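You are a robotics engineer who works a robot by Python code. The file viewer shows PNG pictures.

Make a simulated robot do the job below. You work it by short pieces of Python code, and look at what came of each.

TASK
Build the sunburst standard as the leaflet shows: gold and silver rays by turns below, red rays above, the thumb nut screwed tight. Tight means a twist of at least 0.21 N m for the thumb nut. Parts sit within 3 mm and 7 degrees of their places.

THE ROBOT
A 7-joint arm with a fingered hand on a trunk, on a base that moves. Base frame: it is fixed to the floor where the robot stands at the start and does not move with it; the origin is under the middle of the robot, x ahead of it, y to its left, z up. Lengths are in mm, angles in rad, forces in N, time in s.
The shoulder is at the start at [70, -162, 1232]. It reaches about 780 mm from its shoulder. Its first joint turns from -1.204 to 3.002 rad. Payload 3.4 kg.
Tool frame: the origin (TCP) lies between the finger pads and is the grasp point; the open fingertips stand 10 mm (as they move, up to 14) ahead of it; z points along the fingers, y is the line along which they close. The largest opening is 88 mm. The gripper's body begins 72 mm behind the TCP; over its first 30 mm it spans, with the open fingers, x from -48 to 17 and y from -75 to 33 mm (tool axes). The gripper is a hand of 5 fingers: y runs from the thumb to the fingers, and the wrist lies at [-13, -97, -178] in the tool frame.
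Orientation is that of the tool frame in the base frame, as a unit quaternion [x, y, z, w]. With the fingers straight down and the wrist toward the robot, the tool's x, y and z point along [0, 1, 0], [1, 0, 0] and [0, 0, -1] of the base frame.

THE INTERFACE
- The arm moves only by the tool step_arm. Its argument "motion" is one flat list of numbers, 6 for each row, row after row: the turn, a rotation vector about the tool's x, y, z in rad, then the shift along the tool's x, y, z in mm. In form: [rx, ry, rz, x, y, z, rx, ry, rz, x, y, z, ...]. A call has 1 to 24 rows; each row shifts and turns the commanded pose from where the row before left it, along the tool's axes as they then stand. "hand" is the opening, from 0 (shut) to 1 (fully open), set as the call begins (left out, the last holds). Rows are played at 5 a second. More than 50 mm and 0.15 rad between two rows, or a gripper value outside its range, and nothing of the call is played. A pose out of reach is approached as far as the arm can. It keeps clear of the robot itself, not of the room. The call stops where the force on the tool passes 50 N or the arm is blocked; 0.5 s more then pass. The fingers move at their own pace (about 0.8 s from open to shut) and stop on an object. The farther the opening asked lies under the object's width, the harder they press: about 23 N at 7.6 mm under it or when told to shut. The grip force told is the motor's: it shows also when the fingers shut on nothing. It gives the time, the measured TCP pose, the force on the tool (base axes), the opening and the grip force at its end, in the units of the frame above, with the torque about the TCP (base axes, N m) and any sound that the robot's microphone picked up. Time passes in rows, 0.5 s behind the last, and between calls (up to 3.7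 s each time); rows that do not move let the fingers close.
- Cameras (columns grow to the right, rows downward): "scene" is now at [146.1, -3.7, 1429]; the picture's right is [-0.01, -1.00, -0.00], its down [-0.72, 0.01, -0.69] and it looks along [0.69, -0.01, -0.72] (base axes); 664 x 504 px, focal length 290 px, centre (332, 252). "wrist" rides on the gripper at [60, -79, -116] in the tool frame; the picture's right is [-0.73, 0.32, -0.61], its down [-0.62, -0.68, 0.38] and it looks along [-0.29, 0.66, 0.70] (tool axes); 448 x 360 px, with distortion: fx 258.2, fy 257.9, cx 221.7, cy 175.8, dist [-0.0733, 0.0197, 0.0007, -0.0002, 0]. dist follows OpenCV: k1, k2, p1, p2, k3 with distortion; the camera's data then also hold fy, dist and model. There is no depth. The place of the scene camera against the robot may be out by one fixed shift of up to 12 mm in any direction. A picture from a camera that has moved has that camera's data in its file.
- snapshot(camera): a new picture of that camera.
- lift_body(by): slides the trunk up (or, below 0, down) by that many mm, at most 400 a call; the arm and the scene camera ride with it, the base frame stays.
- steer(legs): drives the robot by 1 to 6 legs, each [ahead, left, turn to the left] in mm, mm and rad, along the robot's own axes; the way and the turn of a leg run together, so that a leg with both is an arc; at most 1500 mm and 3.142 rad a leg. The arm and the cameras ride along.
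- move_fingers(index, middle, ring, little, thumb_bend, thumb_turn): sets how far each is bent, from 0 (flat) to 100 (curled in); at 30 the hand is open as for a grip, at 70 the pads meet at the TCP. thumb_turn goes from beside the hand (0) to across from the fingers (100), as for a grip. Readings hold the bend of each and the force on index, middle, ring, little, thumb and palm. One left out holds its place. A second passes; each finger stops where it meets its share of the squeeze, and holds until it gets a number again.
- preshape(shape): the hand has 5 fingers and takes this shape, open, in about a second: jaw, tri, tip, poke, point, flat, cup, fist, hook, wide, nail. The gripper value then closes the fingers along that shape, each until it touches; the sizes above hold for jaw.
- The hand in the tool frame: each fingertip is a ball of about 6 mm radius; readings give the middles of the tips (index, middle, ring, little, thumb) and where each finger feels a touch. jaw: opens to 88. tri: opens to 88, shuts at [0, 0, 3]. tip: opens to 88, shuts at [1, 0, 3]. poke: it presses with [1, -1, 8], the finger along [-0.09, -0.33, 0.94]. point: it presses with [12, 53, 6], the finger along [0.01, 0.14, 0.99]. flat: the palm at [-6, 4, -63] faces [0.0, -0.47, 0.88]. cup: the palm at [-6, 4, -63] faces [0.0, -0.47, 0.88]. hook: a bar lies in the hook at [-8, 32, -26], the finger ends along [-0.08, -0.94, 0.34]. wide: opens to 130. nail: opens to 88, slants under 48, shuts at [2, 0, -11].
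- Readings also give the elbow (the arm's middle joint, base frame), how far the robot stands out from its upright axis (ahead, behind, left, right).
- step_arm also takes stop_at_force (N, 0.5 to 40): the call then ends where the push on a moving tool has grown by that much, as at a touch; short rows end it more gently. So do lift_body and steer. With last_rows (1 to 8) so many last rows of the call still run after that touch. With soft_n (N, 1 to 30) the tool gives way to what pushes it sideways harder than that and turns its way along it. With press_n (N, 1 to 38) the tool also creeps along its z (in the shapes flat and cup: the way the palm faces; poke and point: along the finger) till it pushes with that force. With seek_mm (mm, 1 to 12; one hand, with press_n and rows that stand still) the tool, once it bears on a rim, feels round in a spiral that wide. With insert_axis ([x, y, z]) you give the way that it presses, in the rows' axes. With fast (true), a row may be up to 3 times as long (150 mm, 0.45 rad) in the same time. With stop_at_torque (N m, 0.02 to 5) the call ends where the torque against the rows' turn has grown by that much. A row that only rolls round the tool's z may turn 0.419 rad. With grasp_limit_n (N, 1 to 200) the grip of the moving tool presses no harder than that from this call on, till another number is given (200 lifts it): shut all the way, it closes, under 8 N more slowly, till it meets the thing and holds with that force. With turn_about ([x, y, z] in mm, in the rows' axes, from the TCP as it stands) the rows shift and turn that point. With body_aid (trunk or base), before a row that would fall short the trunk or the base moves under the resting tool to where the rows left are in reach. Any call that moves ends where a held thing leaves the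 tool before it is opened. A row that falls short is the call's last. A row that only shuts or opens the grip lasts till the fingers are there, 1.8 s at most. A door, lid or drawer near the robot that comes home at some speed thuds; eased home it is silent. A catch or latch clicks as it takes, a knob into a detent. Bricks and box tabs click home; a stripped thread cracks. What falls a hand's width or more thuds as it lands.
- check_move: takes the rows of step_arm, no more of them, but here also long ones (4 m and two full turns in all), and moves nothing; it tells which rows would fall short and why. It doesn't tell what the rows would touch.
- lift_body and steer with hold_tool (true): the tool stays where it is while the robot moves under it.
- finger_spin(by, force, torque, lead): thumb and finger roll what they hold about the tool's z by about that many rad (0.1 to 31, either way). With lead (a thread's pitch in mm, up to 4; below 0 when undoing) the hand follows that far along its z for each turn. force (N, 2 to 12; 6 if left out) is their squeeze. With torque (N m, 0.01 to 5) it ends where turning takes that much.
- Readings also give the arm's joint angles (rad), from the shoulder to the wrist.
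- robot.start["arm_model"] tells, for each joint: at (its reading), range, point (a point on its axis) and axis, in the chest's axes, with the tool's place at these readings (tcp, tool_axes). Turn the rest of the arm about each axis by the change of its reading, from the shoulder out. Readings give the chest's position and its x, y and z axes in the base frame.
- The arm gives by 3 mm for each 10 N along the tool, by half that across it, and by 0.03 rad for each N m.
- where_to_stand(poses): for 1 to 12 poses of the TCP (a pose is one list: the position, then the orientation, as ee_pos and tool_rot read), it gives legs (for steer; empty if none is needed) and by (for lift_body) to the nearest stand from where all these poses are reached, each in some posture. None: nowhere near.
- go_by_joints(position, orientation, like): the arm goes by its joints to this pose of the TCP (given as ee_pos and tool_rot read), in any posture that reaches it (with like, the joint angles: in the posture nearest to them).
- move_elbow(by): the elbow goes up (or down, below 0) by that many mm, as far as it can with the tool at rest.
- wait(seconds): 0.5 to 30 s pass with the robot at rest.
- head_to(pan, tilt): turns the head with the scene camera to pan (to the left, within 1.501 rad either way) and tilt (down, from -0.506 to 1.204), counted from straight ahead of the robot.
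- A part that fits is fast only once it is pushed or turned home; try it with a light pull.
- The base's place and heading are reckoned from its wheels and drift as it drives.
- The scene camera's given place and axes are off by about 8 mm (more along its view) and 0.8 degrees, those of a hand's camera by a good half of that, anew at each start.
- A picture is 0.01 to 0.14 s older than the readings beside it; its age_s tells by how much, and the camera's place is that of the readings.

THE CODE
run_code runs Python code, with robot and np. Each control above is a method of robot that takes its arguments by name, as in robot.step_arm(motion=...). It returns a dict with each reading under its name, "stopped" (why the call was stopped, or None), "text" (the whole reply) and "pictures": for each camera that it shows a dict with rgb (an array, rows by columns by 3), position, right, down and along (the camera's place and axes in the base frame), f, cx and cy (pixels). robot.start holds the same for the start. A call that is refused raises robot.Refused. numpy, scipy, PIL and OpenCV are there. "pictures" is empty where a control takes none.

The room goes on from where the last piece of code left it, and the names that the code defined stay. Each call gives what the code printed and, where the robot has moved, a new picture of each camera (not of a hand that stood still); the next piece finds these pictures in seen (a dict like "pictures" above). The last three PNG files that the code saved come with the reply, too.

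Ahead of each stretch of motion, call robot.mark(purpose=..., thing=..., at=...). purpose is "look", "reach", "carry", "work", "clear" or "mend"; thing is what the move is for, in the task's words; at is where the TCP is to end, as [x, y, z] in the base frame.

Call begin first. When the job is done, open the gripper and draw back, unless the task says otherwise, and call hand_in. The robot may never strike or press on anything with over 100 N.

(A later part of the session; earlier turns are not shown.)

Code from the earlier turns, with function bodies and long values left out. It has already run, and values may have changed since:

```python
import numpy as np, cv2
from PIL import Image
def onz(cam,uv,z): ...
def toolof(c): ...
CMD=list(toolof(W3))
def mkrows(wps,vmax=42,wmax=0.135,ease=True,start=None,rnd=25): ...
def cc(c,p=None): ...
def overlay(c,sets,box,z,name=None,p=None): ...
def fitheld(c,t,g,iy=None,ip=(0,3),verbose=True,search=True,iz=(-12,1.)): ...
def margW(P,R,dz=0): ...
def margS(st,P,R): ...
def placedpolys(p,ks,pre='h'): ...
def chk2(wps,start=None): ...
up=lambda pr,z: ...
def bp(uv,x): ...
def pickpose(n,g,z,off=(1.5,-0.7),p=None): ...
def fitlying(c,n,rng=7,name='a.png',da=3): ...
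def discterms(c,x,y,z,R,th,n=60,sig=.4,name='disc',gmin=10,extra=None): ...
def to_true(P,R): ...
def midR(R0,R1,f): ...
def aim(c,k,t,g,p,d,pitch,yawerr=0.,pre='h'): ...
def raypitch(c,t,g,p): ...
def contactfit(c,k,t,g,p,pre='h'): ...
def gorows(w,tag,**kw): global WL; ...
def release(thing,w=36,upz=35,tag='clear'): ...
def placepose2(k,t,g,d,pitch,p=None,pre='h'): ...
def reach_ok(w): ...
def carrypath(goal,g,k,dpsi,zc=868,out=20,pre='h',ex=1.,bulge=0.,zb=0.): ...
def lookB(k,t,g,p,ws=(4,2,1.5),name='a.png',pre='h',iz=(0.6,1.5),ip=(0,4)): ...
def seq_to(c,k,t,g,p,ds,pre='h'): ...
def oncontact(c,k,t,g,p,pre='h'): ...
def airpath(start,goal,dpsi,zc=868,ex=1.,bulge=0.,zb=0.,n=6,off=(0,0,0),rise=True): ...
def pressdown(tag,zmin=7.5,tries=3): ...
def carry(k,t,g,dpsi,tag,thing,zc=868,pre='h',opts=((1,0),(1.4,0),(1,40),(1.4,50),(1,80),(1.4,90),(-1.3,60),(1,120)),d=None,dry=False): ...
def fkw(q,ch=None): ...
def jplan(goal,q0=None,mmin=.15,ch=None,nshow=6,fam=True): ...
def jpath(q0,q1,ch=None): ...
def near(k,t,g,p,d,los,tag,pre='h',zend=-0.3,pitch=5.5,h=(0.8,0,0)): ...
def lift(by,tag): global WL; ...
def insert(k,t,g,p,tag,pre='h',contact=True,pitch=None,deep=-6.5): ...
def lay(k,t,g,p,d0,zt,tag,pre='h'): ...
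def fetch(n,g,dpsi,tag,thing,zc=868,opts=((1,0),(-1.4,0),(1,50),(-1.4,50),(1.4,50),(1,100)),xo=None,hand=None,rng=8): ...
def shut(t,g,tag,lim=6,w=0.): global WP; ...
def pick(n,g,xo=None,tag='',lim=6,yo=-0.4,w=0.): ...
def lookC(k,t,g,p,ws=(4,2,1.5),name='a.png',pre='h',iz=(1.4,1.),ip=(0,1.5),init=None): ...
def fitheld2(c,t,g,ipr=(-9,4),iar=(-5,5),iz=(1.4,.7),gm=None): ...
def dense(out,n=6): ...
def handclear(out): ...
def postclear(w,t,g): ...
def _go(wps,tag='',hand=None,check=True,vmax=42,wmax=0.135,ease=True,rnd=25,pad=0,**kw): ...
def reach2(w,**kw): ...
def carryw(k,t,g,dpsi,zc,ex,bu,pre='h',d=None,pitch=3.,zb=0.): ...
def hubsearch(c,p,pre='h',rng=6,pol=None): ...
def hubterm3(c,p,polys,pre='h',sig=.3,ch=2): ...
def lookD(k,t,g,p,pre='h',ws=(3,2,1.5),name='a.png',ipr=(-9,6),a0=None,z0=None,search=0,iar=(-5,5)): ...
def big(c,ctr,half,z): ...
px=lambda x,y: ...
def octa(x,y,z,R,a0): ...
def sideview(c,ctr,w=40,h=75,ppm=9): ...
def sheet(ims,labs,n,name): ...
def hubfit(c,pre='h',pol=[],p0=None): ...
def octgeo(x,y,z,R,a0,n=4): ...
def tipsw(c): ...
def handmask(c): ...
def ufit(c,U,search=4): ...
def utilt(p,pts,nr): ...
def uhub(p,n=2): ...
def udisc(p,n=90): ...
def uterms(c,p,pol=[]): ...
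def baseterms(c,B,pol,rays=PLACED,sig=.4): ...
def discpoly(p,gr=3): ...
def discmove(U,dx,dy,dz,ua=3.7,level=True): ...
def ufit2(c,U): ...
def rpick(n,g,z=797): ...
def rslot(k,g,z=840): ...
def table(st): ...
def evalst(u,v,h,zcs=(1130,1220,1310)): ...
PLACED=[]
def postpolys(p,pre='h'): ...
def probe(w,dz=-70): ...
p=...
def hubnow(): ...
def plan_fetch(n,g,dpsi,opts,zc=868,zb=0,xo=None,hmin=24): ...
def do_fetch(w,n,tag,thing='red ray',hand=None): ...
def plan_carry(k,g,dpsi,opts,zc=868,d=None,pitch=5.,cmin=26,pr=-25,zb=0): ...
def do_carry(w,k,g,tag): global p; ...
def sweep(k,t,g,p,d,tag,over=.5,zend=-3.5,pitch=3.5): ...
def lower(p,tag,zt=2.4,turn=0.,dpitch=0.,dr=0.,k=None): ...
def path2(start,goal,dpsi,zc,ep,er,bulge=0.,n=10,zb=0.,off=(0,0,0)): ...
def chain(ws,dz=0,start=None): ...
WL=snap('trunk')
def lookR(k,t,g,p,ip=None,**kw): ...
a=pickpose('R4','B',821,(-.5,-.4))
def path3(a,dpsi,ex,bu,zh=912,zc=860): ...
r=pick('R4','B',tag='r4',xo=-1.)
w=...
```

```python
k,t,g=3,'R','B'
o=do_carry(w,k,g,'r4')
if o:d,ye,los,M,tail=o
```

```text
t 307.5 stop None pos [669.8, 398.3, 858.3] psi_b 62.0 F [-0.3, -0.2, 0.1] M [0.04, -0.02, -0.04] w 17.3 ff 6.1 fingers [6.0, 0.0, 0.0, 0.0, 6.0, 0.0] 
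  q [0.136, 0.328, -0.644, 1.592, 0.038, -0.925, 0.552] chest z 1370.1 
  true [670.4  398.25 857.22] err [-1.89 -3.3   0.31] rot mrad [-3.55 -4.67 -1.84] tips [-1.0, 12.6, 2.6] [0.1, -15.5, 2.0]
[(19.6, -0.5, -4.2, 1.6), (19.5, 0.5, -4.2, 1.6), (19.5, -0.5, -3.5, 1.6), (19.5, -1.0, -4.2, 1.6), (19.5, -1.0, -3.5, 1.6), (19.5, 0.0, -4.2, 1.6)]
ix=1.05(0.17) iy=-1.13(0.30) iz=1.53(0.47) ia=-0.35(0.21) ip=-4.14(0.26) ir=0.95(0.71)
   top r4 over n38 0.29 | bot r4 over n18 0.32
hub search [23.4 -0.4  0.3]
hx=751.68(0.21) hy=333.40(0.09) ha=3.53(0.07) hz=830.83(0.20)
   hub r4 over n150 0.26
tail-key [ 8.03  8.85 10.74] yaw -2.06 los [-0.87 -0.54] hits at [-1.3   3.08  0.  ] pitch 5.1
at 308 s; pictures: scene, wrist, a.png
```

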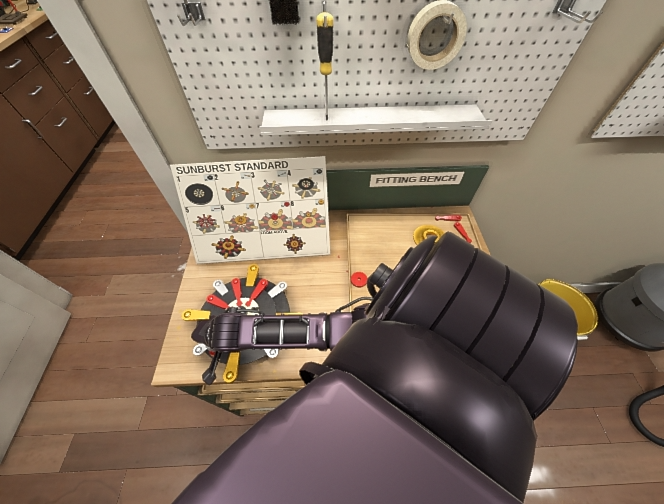

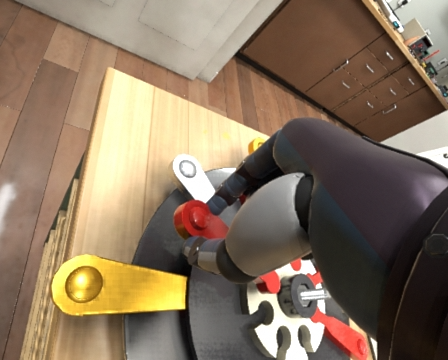

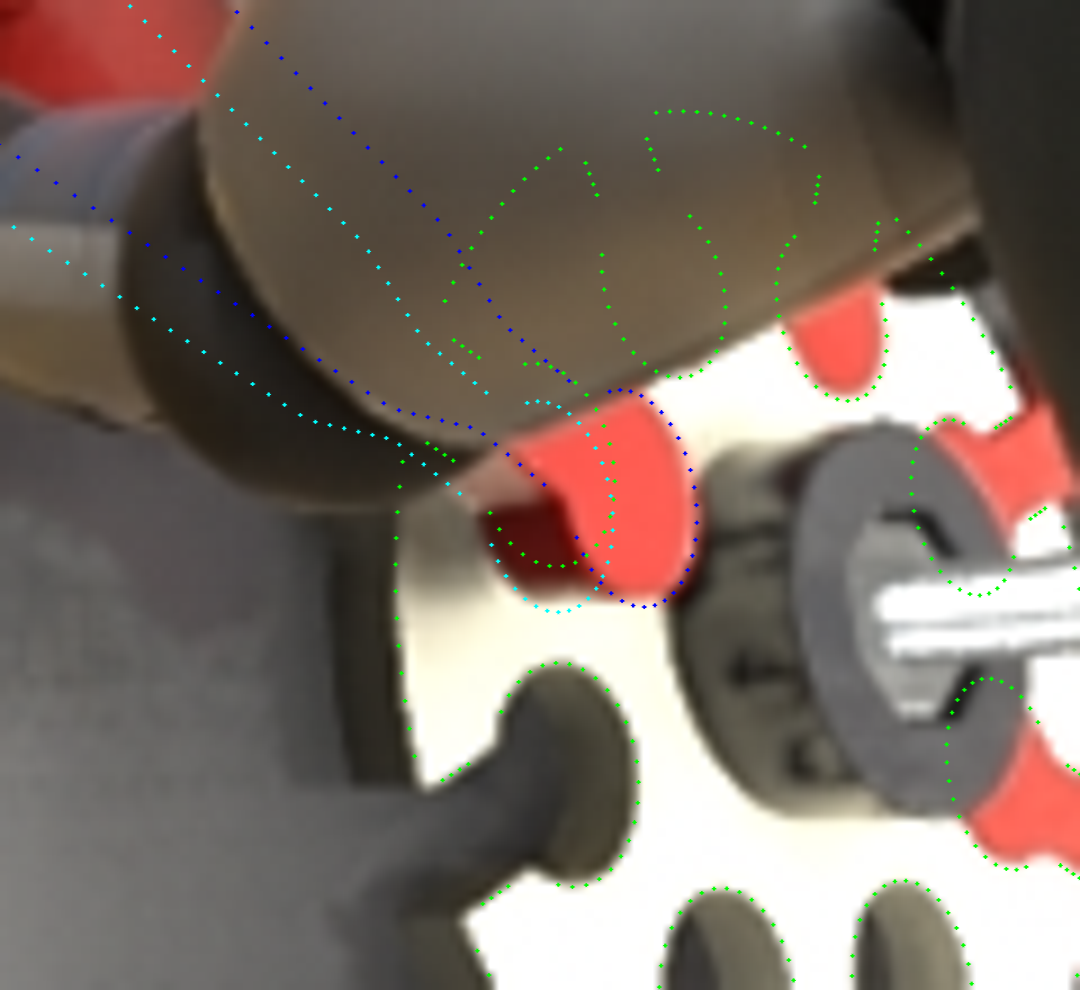

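```python
r=near(k,t,g,p,d,los,'r4',h=(0.2,0,0),zend=0.6,pitch=5)
d,ye,los,M,tail=lookR(k,t,g,p,search=3)
```

```text
t 308.5 stop None pos [679.8, 397.8, 847.3] psi_b 64.0 F [-0.1, -0.5, -0.1] M [0.01, -0.02, 0.02] w 17.3 ff 6.4 fingers [5.7, 0.1, 0.0, 0.0, 5.6, 0.0] 
  q [0.166, 0.342, -0.66, 1.524, 0.091, -0.86, 0.51] chest z 1370.2 
  true [680.   397.51 847.92] tips [1.4, 13.0, 3.0] [0.9, -16.2, 1.8]
  err [-1.76 -3.88  1.29]
[(19.3, -1.5, -5.0, 1.8), (19.1, -1.5, -4.2, 1.8), (19.1, -1.0, -5.0, 1.8), (19.0, -1.0, -4.2, 1.8), (19.0, -0.5, -5.0, 1.8), (19.0, -0.5, -4.2, 1.8)]
ix=1.94(0.17) iy=-1.46(0.30) iz=1.17(0.47) ia=-0.74(0.21) ip=-5.15(0.27) ir=1.19(0.66)
   top r4 near n36 0.21 | bot r4 near n18 0.28
hub search [23.3  1.2 -0.2]
hx=752.15(0.20) hy=332.67(0.08) ha=3.56(0.07) hz=830.66(0.19)
   hub r4 near n125 0.19
tail-key [2.31 1.41 0.6 ] yaw -0.55 los [-0.83 -0.56] hits at [1.81 1.08 0.  ] pitch 6.3
at 308 s; pictures: scene, wrist, a.png
```

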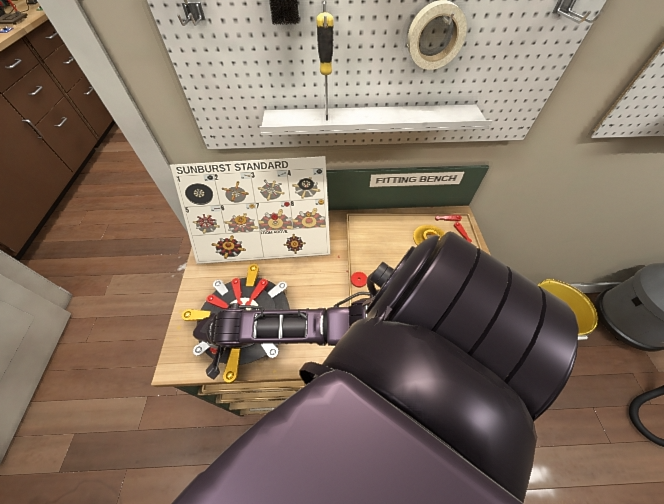

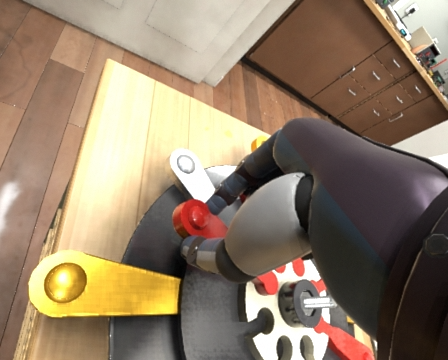

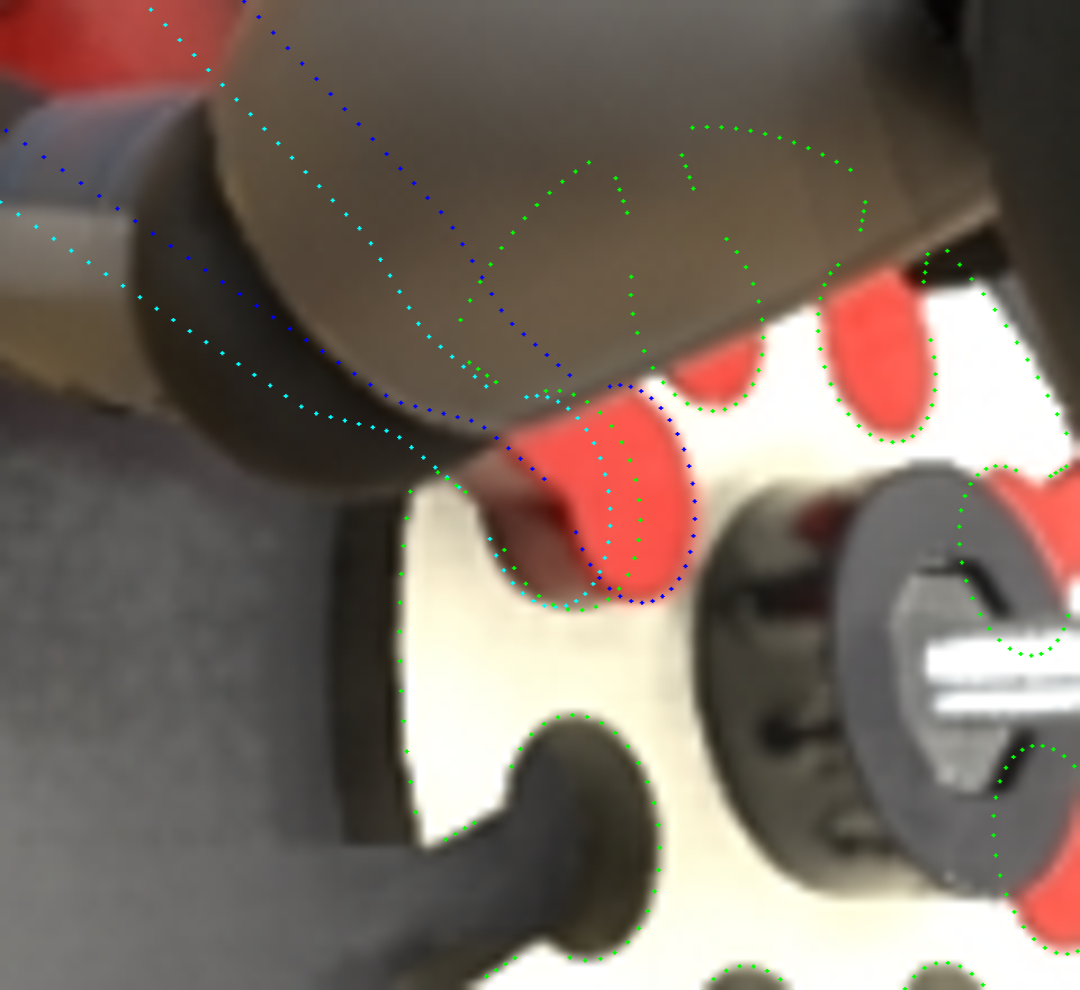

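```python
ds=[[1.7,1.05,.2,5.8],[1.1,.7,-.3,5.3],[.6,.35,-.9,5],[.2,.1,-1.6,4.7],[.3,.15,-2.8,4.4],[.4,.2,-4,4]]
r=gorows(seq_to(WL,k,t,g,p,ds),'r4 in')
d,ye,los,M,tail=lookR(k,t,g,p,search=3,ipr=(-8,4))
```

```text
t 310.1 stop None pos [680.1, 397.7, 838.4] psi_b 64.8 F [-0.2, 0.2, 0.7] M [0.01, 0.02, 0.0] w 17.1 ff 6.3 fingers [5.5, 0.0, 0.0, 0.1, 5.5, 0.1] 
  q [0.171, 0.326, -0.67, 1.484, 0.047, -0.846, 0.503] chest z 1370.1 
  true [681.7  396.96 839.02] tips [0.2, 13.4, 2.8] [1.6, -17.0, 2.8]
  err [-1.39 -4.04 -0.42]
[(17.0, -0.5, -5.0, 1.9), (17.0, -1.5, -5.8, 1.9), (17.0, -1.5, -6.5, 1.9), (17.0, -2.0, -6.5, 1.9), (16.9, -1.0, -6.5, 1.9), (16.9, -0.5, -6.5, 1.9)]
ix=1.92(0.18) iy=-1.75(0.30) iz=1.12(0.47) ia=-1.31(0.23) ip=-5.64(0.27) ir=0.85(0.71)
   top r4 in n37 0.25 | bot r4 in n11 0.47
hub search [23.1  0.5 -0.9]
hx=751.72(0.20) hy=332.49(0.08) ha=3.63(0.08) hz=831.44(0.18)
   hub r4 in n118 0.22
tail-key [-0.13  0.15 -6.8 ] yaw -0.30 los [-0.89 -0.58] hits at [5.95 4.09 0.  ] pitch 4.3
at 310 s; pictures: scene, wrist, a.png
```

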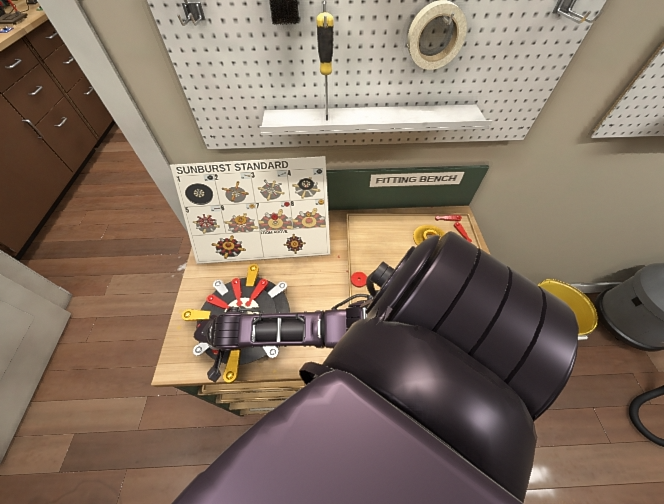

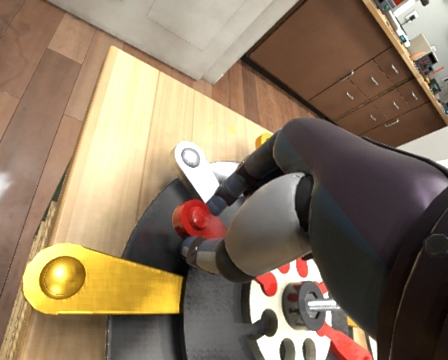

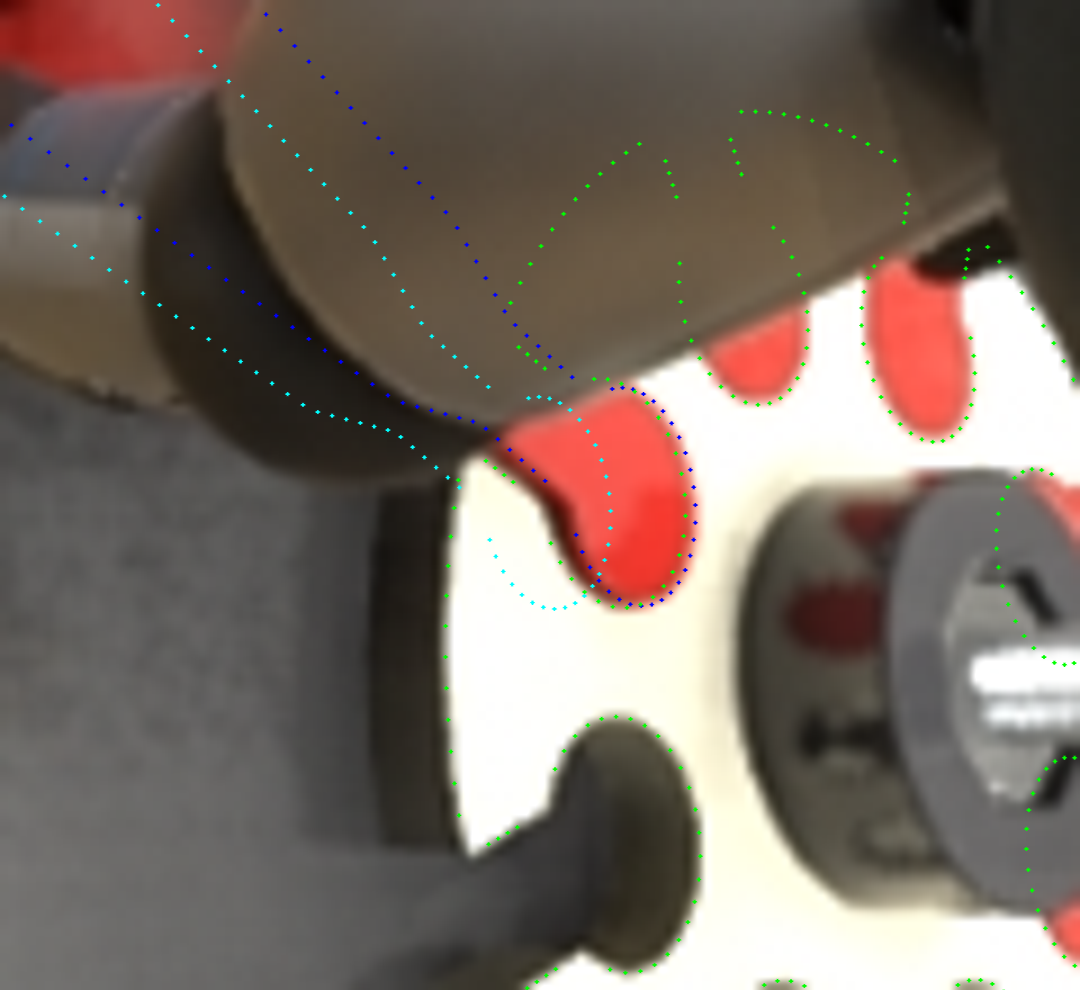

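```python
r=lower(p,'r4',dpitch=-3.3,zt=2.8)
Image.fromarray(overlay(WL,[],(140,170,370,360),5)).save('c.png')
r=release('red ray',w=33.5,upz=40,tag='r4 clear');PLACED.append((3,'R'))
hubnow();Image.fromarray(overlay(WL,[],(140,170,370,360),5)).save('b.png')
w=plan_fetch('R5','B',-.88*np.pi,((1,30),(1,60),(-1.4,40),(1.4,60),(-1.4,80)),zc=862,zb=15)
if w:r=do_fetch(w,'R5','r5')
```

```text
t 311.0 stop None pos [679.8, 397.6, 834.5] psi_b 64.8 F [-0.6, 0.0, 0.6] M [-0.02, 0.0, -0.01] w 17.1 ff 5.8 fingers [5.6, 0.0, 0.1, 0.0, 5.7, 0.0] 
  q [0.168, 0.3, -0.674, 1.468, -0.035, -0.857, 0.515] chest z 1370.1 
  true [681.95 397.34 834.62] tips [0.2, 13.4, 2.8] [1.6, -17.0, 2.8]
  err [-1.14 -3.67 -0.04]
[[1.3, 9.2, 3.0], None, None, None, [1.3, -11.9, 2.3]]
t 313.3 stop None pos [682.3, 396.2, 875.0] psi_b 64.9 F [-0.6, 0.5, -0.9] M [0.03, 0.01, 0.0] w 32.9 ff 0.0 fingers [0.0, 0.0, 0.0, 0.0, 0.0, 0.0] 
  q [0.171, 0.365, -0.646, 1.634, 0.105, -0.965, 0.485] chest z 1370.1 
  true [682.14 396.58 875.01] tips [-0.2, 23.3, 3.9] [0.2, -23.6, 3.1]
  err [-0.95 -4.43  0.35]
hub search [23.4  0.9 -0.5]
hx=751.33(0.18) hy=332.46(0.07) ha=3.83(0.07) hz=830.40(0.21)
   hub r4 clear n147 0.24
1 30 21 46 every row is in reach
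t 318.4 stop None pos [541.1, -306.7, 818.8] psi_b -93.4 F [-0.5, -0.7, -0.1] M [-0.01, -0.02, 0.0] w 32.9 ff 0.0 fingers [0.0, 0.0, 0.0, 0.1, 0.0, 0.1] 
  q [-0.688, 0.374, 0.815, 1.18, 0.119, -1.108, 1.815] chest z 1370.4 
  true [ 543.89 -304.48  819.39] err [ 2.49  3.71 -1.61] rot mrad [ 4.13  0.42 -1.72] tips [-0.2, 23.3, 3.9] [0.2, -23.6, 3.1]
R5x=478.89(0.12) R5y=-286.99(0.21) R5a=-18.25(0.21)
   R5 r5 hover n49 0.28 | R5b r5 hover n17 0.29
moved by 1.8 -0.8 0.3
at 318 s; pictures: scene, wrist, c.png, b.png, a.png
```

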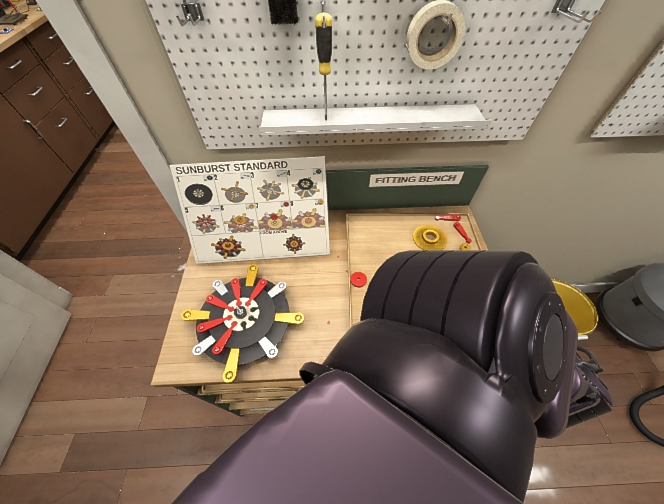

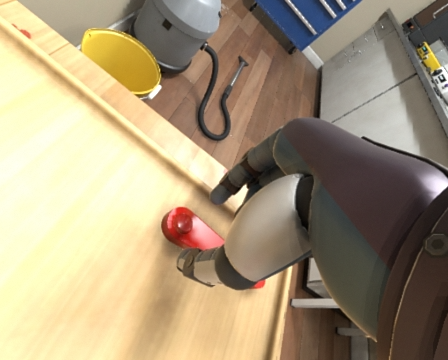

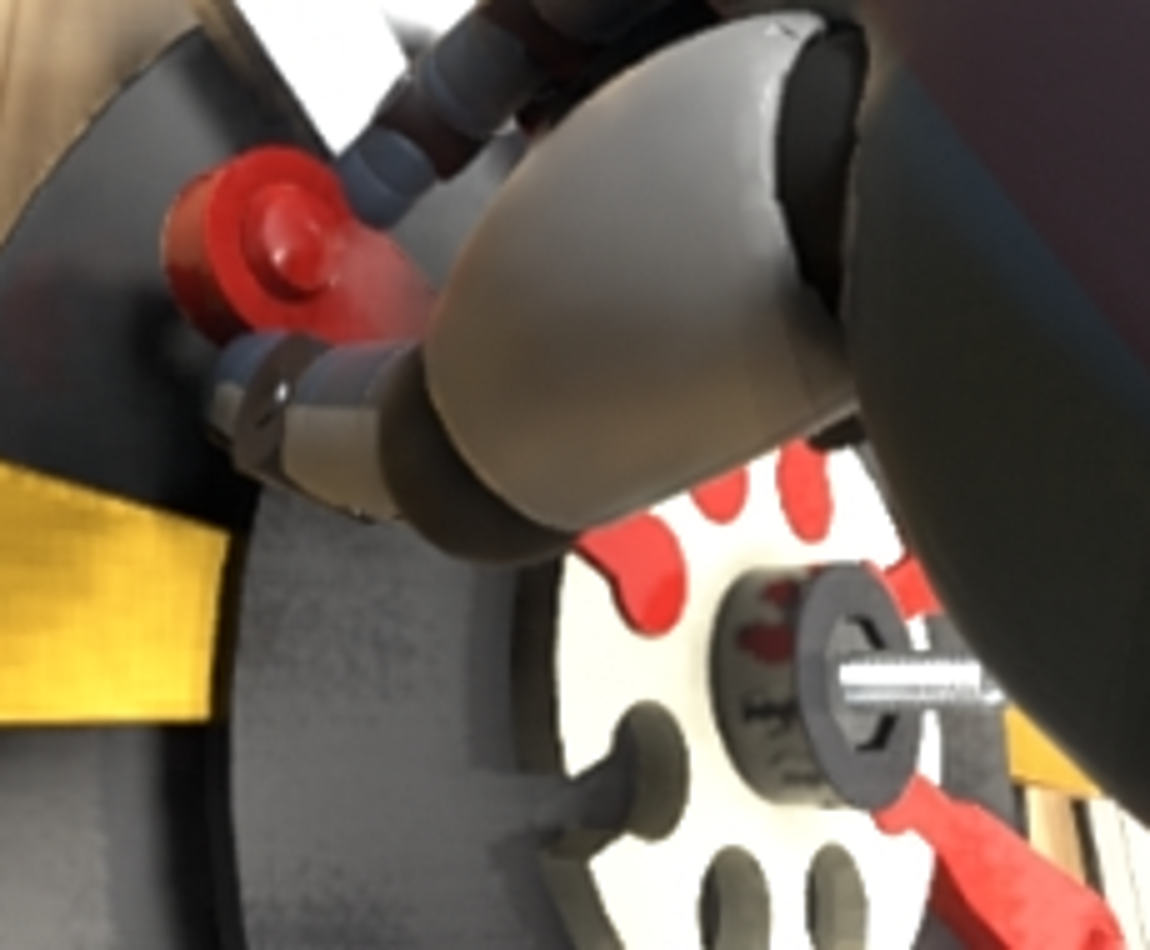

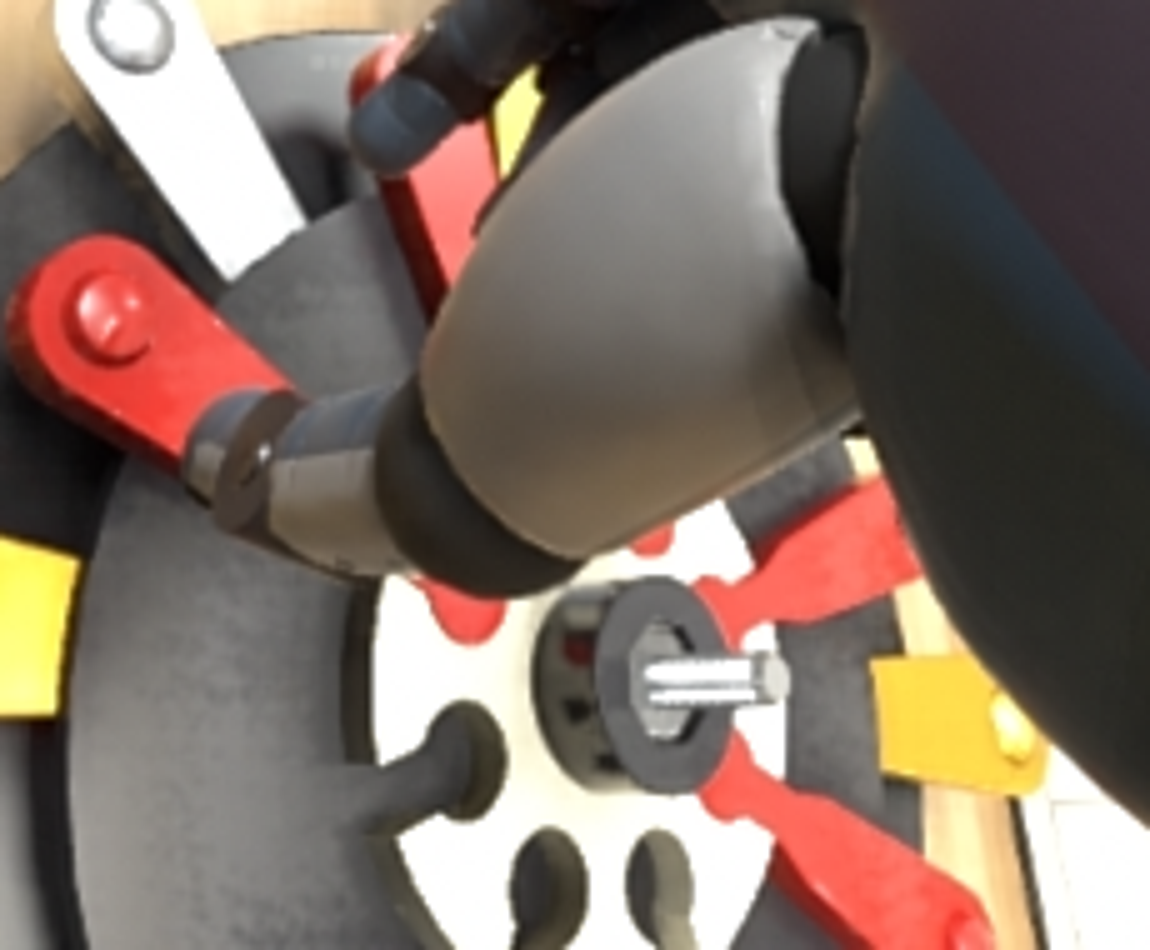

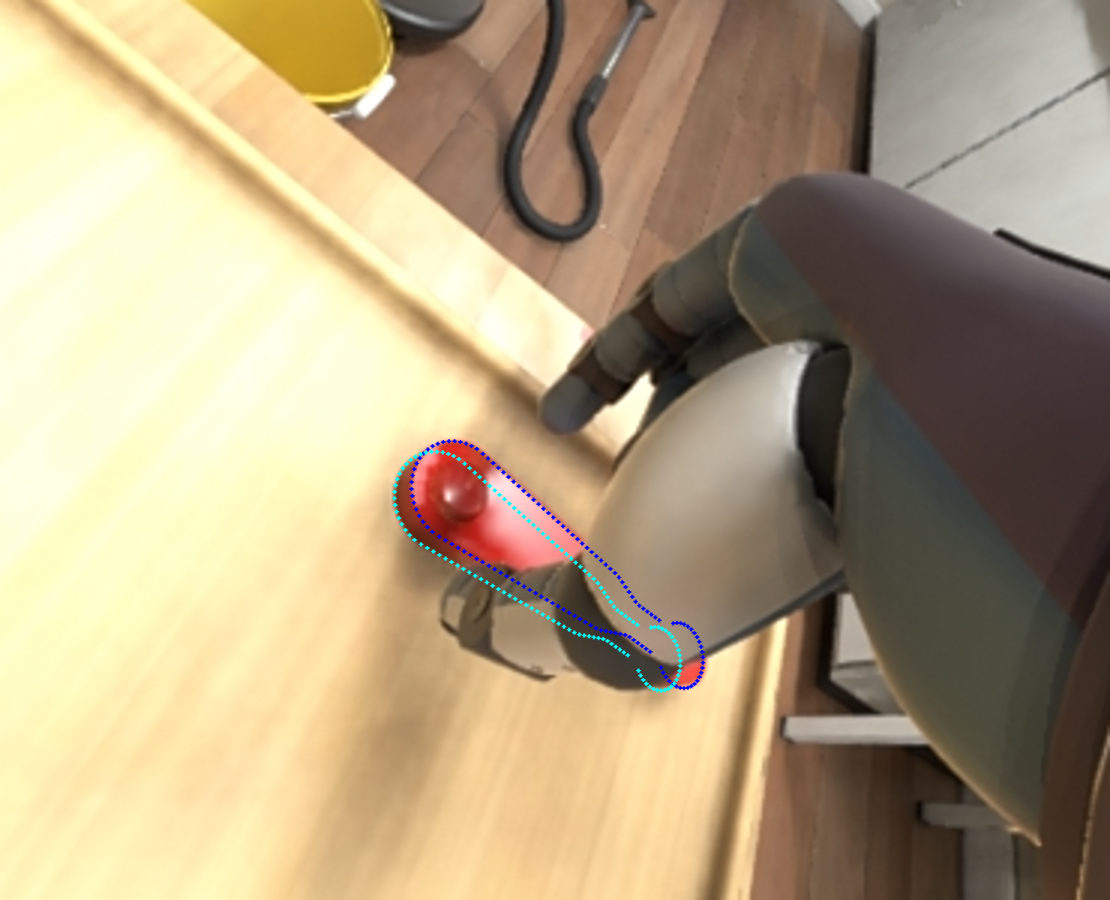

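```python
Pp,Rp=pickpose('R5','B',796.7,(-1,-.4));rim=Rp.T@(onz(cc(WL),(30+515/3,60+392/3),786)-Pp);print(rim)
if rim[1]>34:
    r=pick('R5','B',tag='r5',xo=-1.)
    if r:
        fitheld(WL,'R','B',search=False,iz=(1.3,.5),ip=(0,.6))
        w=plan_carry(5,'B',1.37*np.pi,((1,30),(1,60),(1.4,40),(-1.3,60),(1,100),(1,0)),zc=875,d=(8,3,15),pitch=2.)
```

```text
[-0.76 36.74 10.7 ]
t 319.5 stop None pos [539.9, -311.2, 797.2] psi_b -93.0 F [0.0, 0.3, 0.4] M [-0.02, -0.02, 0.03] w 32.9 ff 0.1 fingers [0.0, 0.0, 0.0, 0.0, 0.0, 0.0] 
  q [-0.628, 0.394, 0.791, 1.037, 0.087, -1.014, 1.819] chest z 1370.4 
  true [ 541.08 -307.88  797.09] tips [-0.2, 23.3, 3.9] [0.2, -23.6, 3.1]
  err [ 0.23  4.5  -1.22]
t 320.4 stop None pos [539.5, -311.8, 796.4] psi_b -92.9 F [0.7, -0.4, 4.1] M [-0.03, 0.0, -0.02] w 32.7 ff 0.0 fingers [2.6, 0.0, 0.0, 0.0, 1.0, 0.0] 
  q [-0.623, 0.396, 0.789, 1.023, 0.084, -1.004, 1.819] chest z 1370.4 
  true [ 541.38 -309.29  796.86] tips [-0.2, 23.3, 3.9] [0.2, -23.6, 3.1]
[[2.2, 24.7, 10.0], None, None, None, [3.7, -27.4, 9.9]] [-0.06, -0.39, 1.1]
t 321.7 stop None pos [539.5, -311.7, 796.9] psi_b -93.0 F [0.6, 0.0, 1.3] M [-0.03, 0.01, 0.0] w 14.6 ff 6.4 fingers [8.3, 0.0, 0.1, 0.0, 6.3, 0.0] 
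  q [-0.625, 0.396, 0.791, 1.028, 0.084, -1.009, 1.819] chest z 1370.2 
  true [ 541.34 -309.2   797.42] tips [1.3, 14.6, 3.9] [0.2, -15.4, 3.3]
[[1.8, 12.6, 5.5], None, None, None, [0.8, -10.9, 2.3]] [61.0, 95.0, 97.0, 98.0, 62.0, 100.0]
ix=0.56(0.17) iy=-0.66(0.32) iz=1.49(0.49) ia=-0.74(0.23) ip=-0.58(0.30) ir=0.11(0.78)
   top r5 shut n35 0.18 | bot r5 shut n16 0.45
ix=0.57(0.13) iy=-0.66(0.24) iz=1.52(0.35) ia=-0.75(0.19) ip=-0.54(0.22) ir=0.03(0.75)
   top r5 shut n36 0.18 | bot r5 shut n17 0.40
1 30 35 39 every row is in reach
at 322 s; pictures: scene, wrist, a.png
```

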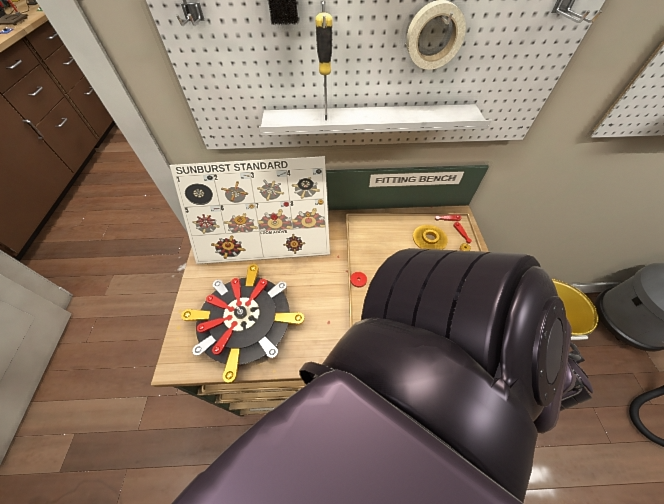

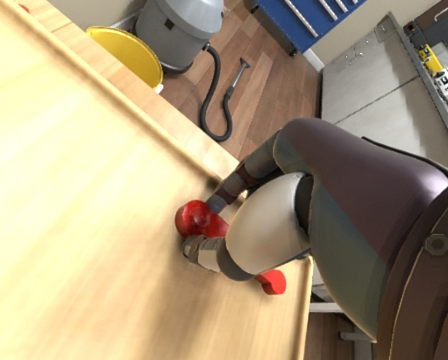

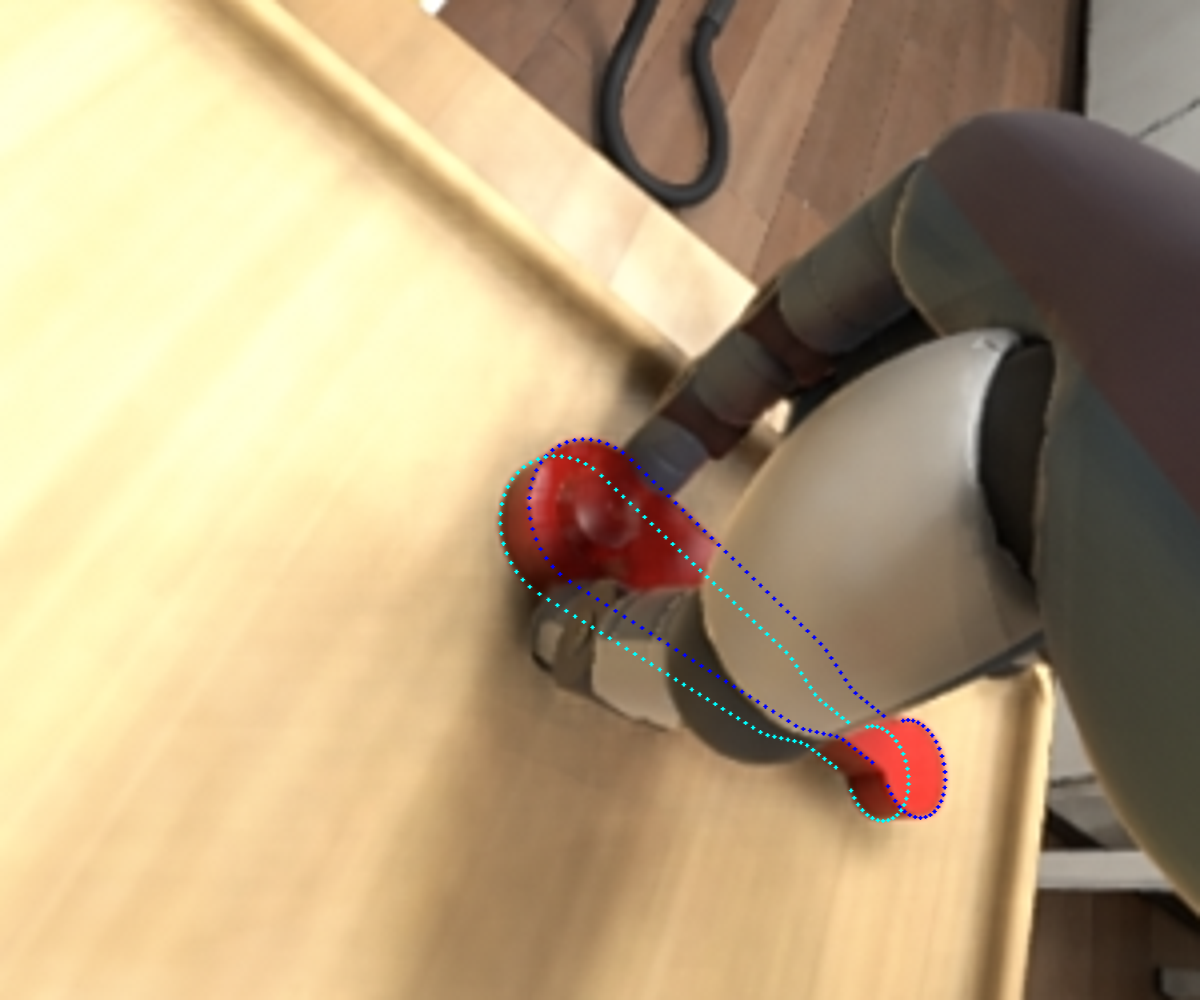

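```python
k,t,g=5,'R','B'
o=do_carry(w,k,g,'r5')
if o:d,ye,los,M,tail=o
```

```text
t 330.3 stop None pos [682.8, 250.7, 856.9] psi_b 154.5 F [-0.1, -0.1, -0.9] M [0.0, -0.02, 0.01] w 14.0 ff 6.0 fingers [5.5, 0.1, 0.1, 0.0, 5.5, 0.0] 
  q [1.192, 0.733, -2.332, 1.3, -0.391, 0.593, 0.976] chest z 1371.5 
  true [684.9  249.07 858.15] err [ 0.79 -3.32  0.61] rot mrad [-2.98 -0.09 -3.74] tips [1.3, 14.6, 3.9] [1.5, -15.0, 2.7]
[(20.2, -2.5, -5.8, 1.4), (20.1, -2.0, -5.8, 1.4), (20.1, -2.5, -5.0, 1.4), (20.0, -3.0, -5.8, 1.4), (19.9, -1.5, -6.5, 1.4), (19.9, -3.0, -5.0, 1.4)]
ix=1.47(0.17) iy=-0.25(0.30) iz=1.75(0.47) ia=-2.04(0.21) ip=-5.27(0.26) ir=0.52(0.69)
   top r5 over n37 0.14 | bot r5 over n17 0.32
hub search [23.4  1.7  1. ]
hx=752.73(0.08) hy=332.53(0.22) ha=3.89(0.07) hz=831.60(0.20)
   hub r5 over n148 0.30
tail-key [12.51  5.92  8.7 ] yaw -1.57 los [-0.81 -0.55] hits at [5.43 1.14 0.  ] pitch 6.9
at 330 s; pictures: scene, wrist, a.png
```

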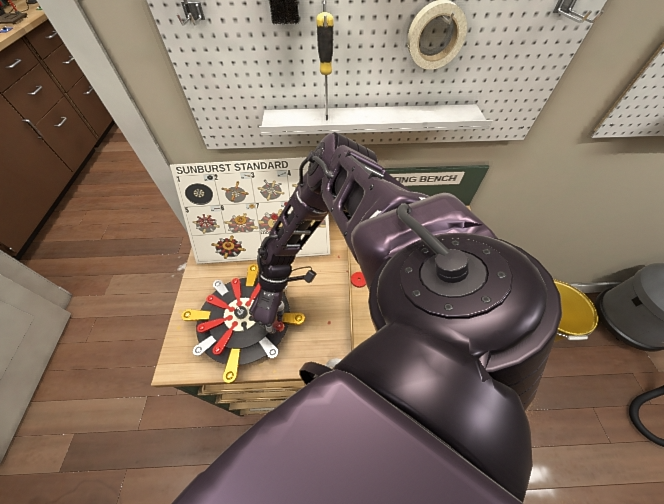

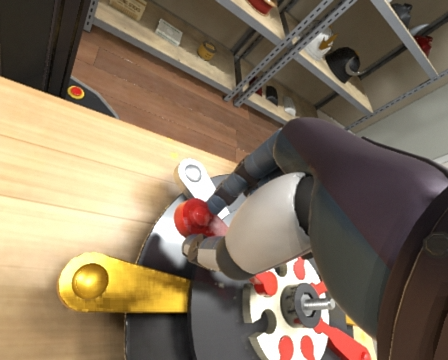

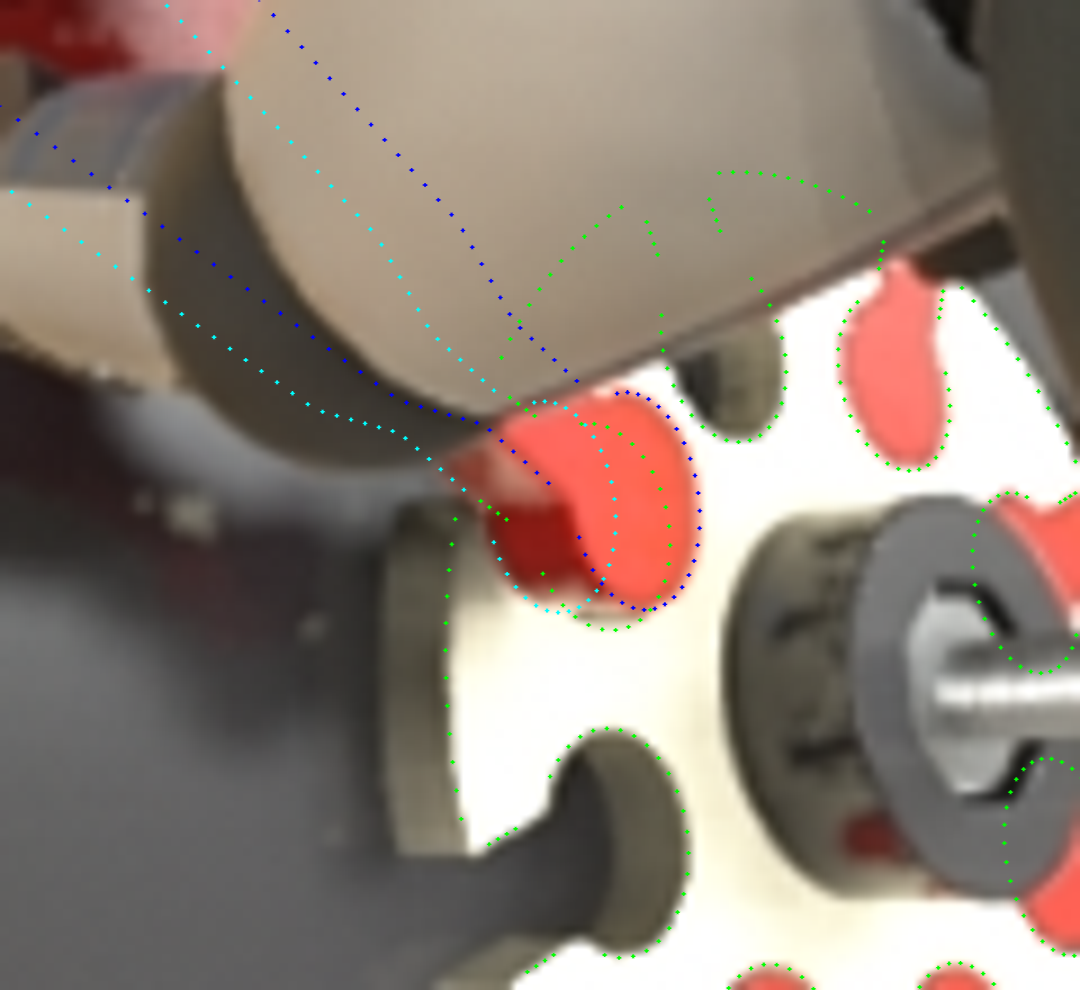

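```python
r=near(k,t,g,p,d,los,'r5',h=(0.6,0.3,0),zend=0.6,pitch=5)
d,ye,los,M,tail=lookR(k,t,g,p,search=3)
```

```text
t 331.3 stop None pos [687.6, 259.5, 846.6] psi_b 156.3 F [-0.5, 0.3, 1.2] M [0.01, 0.0, 0.05] w 14.0 ff 6.4 fingers [5.3, 0.1, 0.0, 0.0, 5.5, 0.0] 
  q [1.121, 0.717, -2.231, 1.23, -0.471, 0.621, 0.974] chest z 1371.5 
  true [689.87 260.37 848.62] tips [1.3, 14.6, 3.9] [1.5, -15.0, 2.7]
  err [ 1.27 -2.49  1.26]
[(20.1, -2.0, -5.8, 1.5), (20.1, -3.0, -5.8, 1.5), (20.1, -3.0, -5.0, 1.5), (20.1, -2.5, -5.0, 1.5), (20.0, -2.5, -5.8, 1.5), (20.0, -1.5, -5.8, 1.5)]
ix=1.66(0.17) iy=-0.39(0.31) iz=1.14(0.47) ia=-1.97(0.22) ip=-5.70(0.26) ir=0.61(0.71)
   top r5 near n33 0.21 | bot r5 near n18 0.42
hub search [23.3  1.2  2.6]
hx=753.30(0.08) hy=334.55(0.21) ha=3.88(0.08) hz=831.81(0.19)
   hub r5 near n131 0.28
tail-key [2.29 1.24 1.34] yaw 0.27 los [-0.86 -0.59] hits at [1.14 0.45 0.  ] pitch 5.3
at 331 s; pictures: scene, wrist, a.png
```

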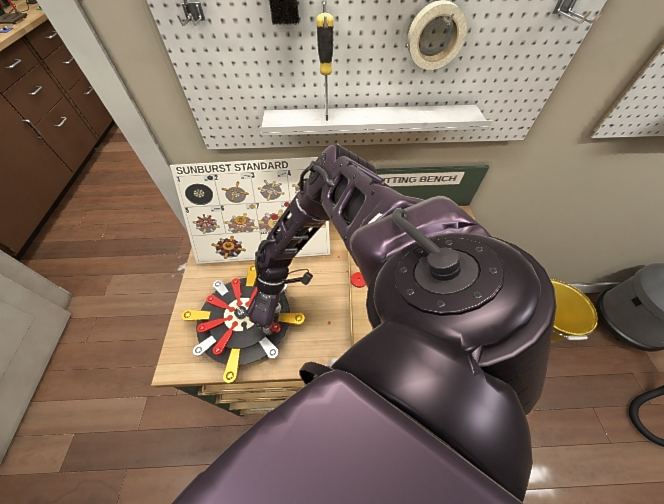

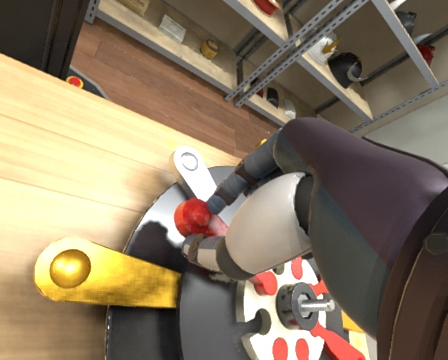

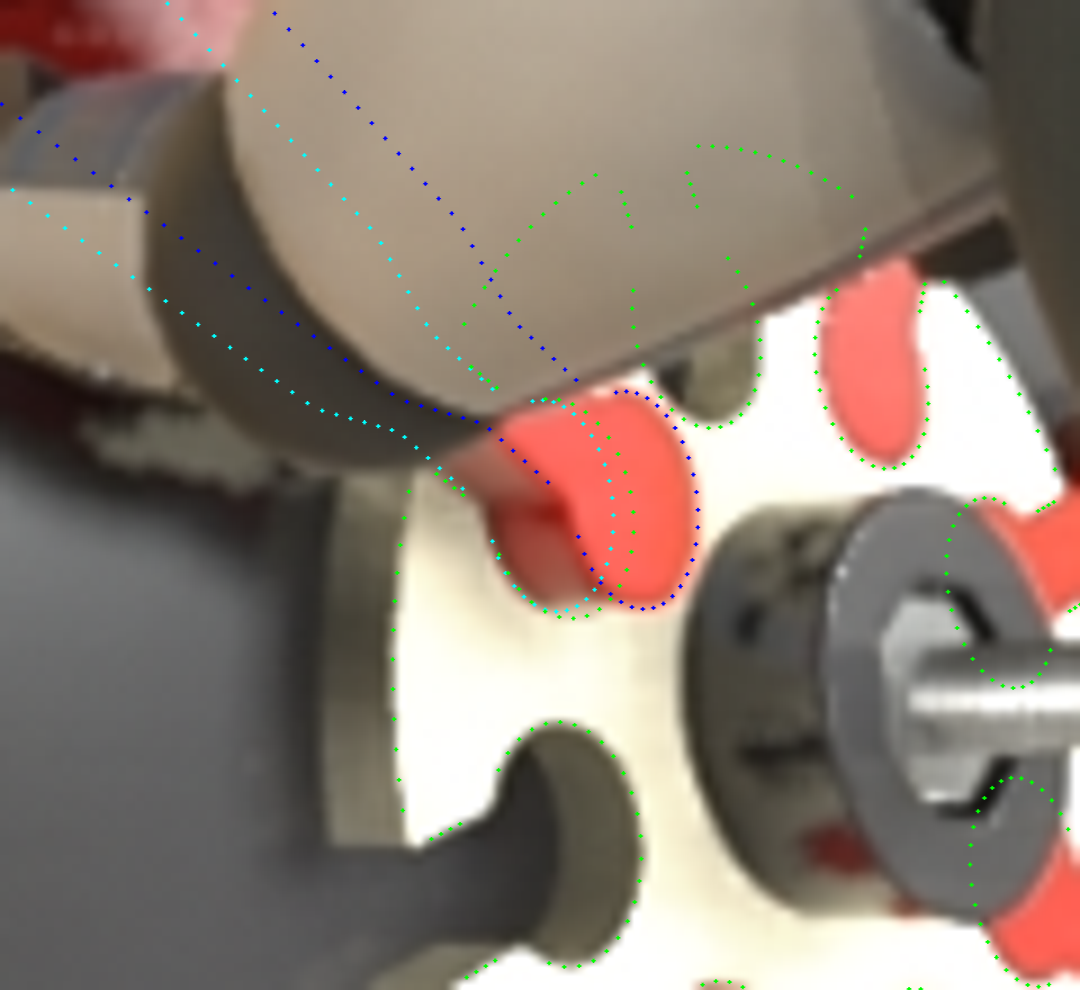

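```python
ds=[[1.8,1,.7,5.2],[1.2,.65,.1,5],[.7,.4,-.5,4.8],[.35,.2,-1.3,4.6],[.45,.25,-2.6,4.3],[.5,.3,-3.8,4]]
r=gorows(seq_to(WL,k,t,g,p,ds),'r5 in')
d,ye,los,M,tail=lookR(k,t,g,p,search=3,ipr=(-8,3))
```

```text
t 333.0 stop None pos [688.8, 261.9, 840.4] psi_b 156.3 F [-0.4, -0.8, -0.6] M [0.01, 0.01, -0.01] w 14.0 ff 5.9 fingers [5.4, 0.0, 0.0, 0.0, 5.5, 0.0] 
  q [1.094, 0.714, -2.21, 1.213, -0.466, 0.609, 0.948] chest z 1371.5 
  true [690.49 261.76 840.72] tips [1.3, 14.6, 3.9] [1.5, -15.0, 2.7]
  err [ 1.86 -3.04 -0.08]
[(19.3, -2.5, -4.2, 1.7), (19.2, -1.5, -5.0, 1.7), (19.1, -2.0, -4.2, 1.7), (19.0, -2.0, -5.0, 1.7), (18.9, -3.0, -4.2, 1.7), (18.8, -1.5, -4.2, 1.7)]
ix=1.69(0.16) iy=-0.39(0.31) iz=1.35(0.47) ia=-2.18(0.22) ip=-4.78(0.27) ir=-0.12(0.71)
   top r5 in n35 0.24 | bot r5 in n10 0.20
hub search [23.1  1.2 -2.3]
hx=754.59(0.09) hy=333.82(0.22) ha=3.81(0.08) hz=830.28(0.19)
   hub r5 in n118 0.21
tail-key [ 0.68 -0.34 -2.91] yaw -0.01 los [-0.9  -0.61] hits at [3.3  1.43 0.  ] pitch 3.2
at 333 s; pictures: scene, wrist, a.png
```

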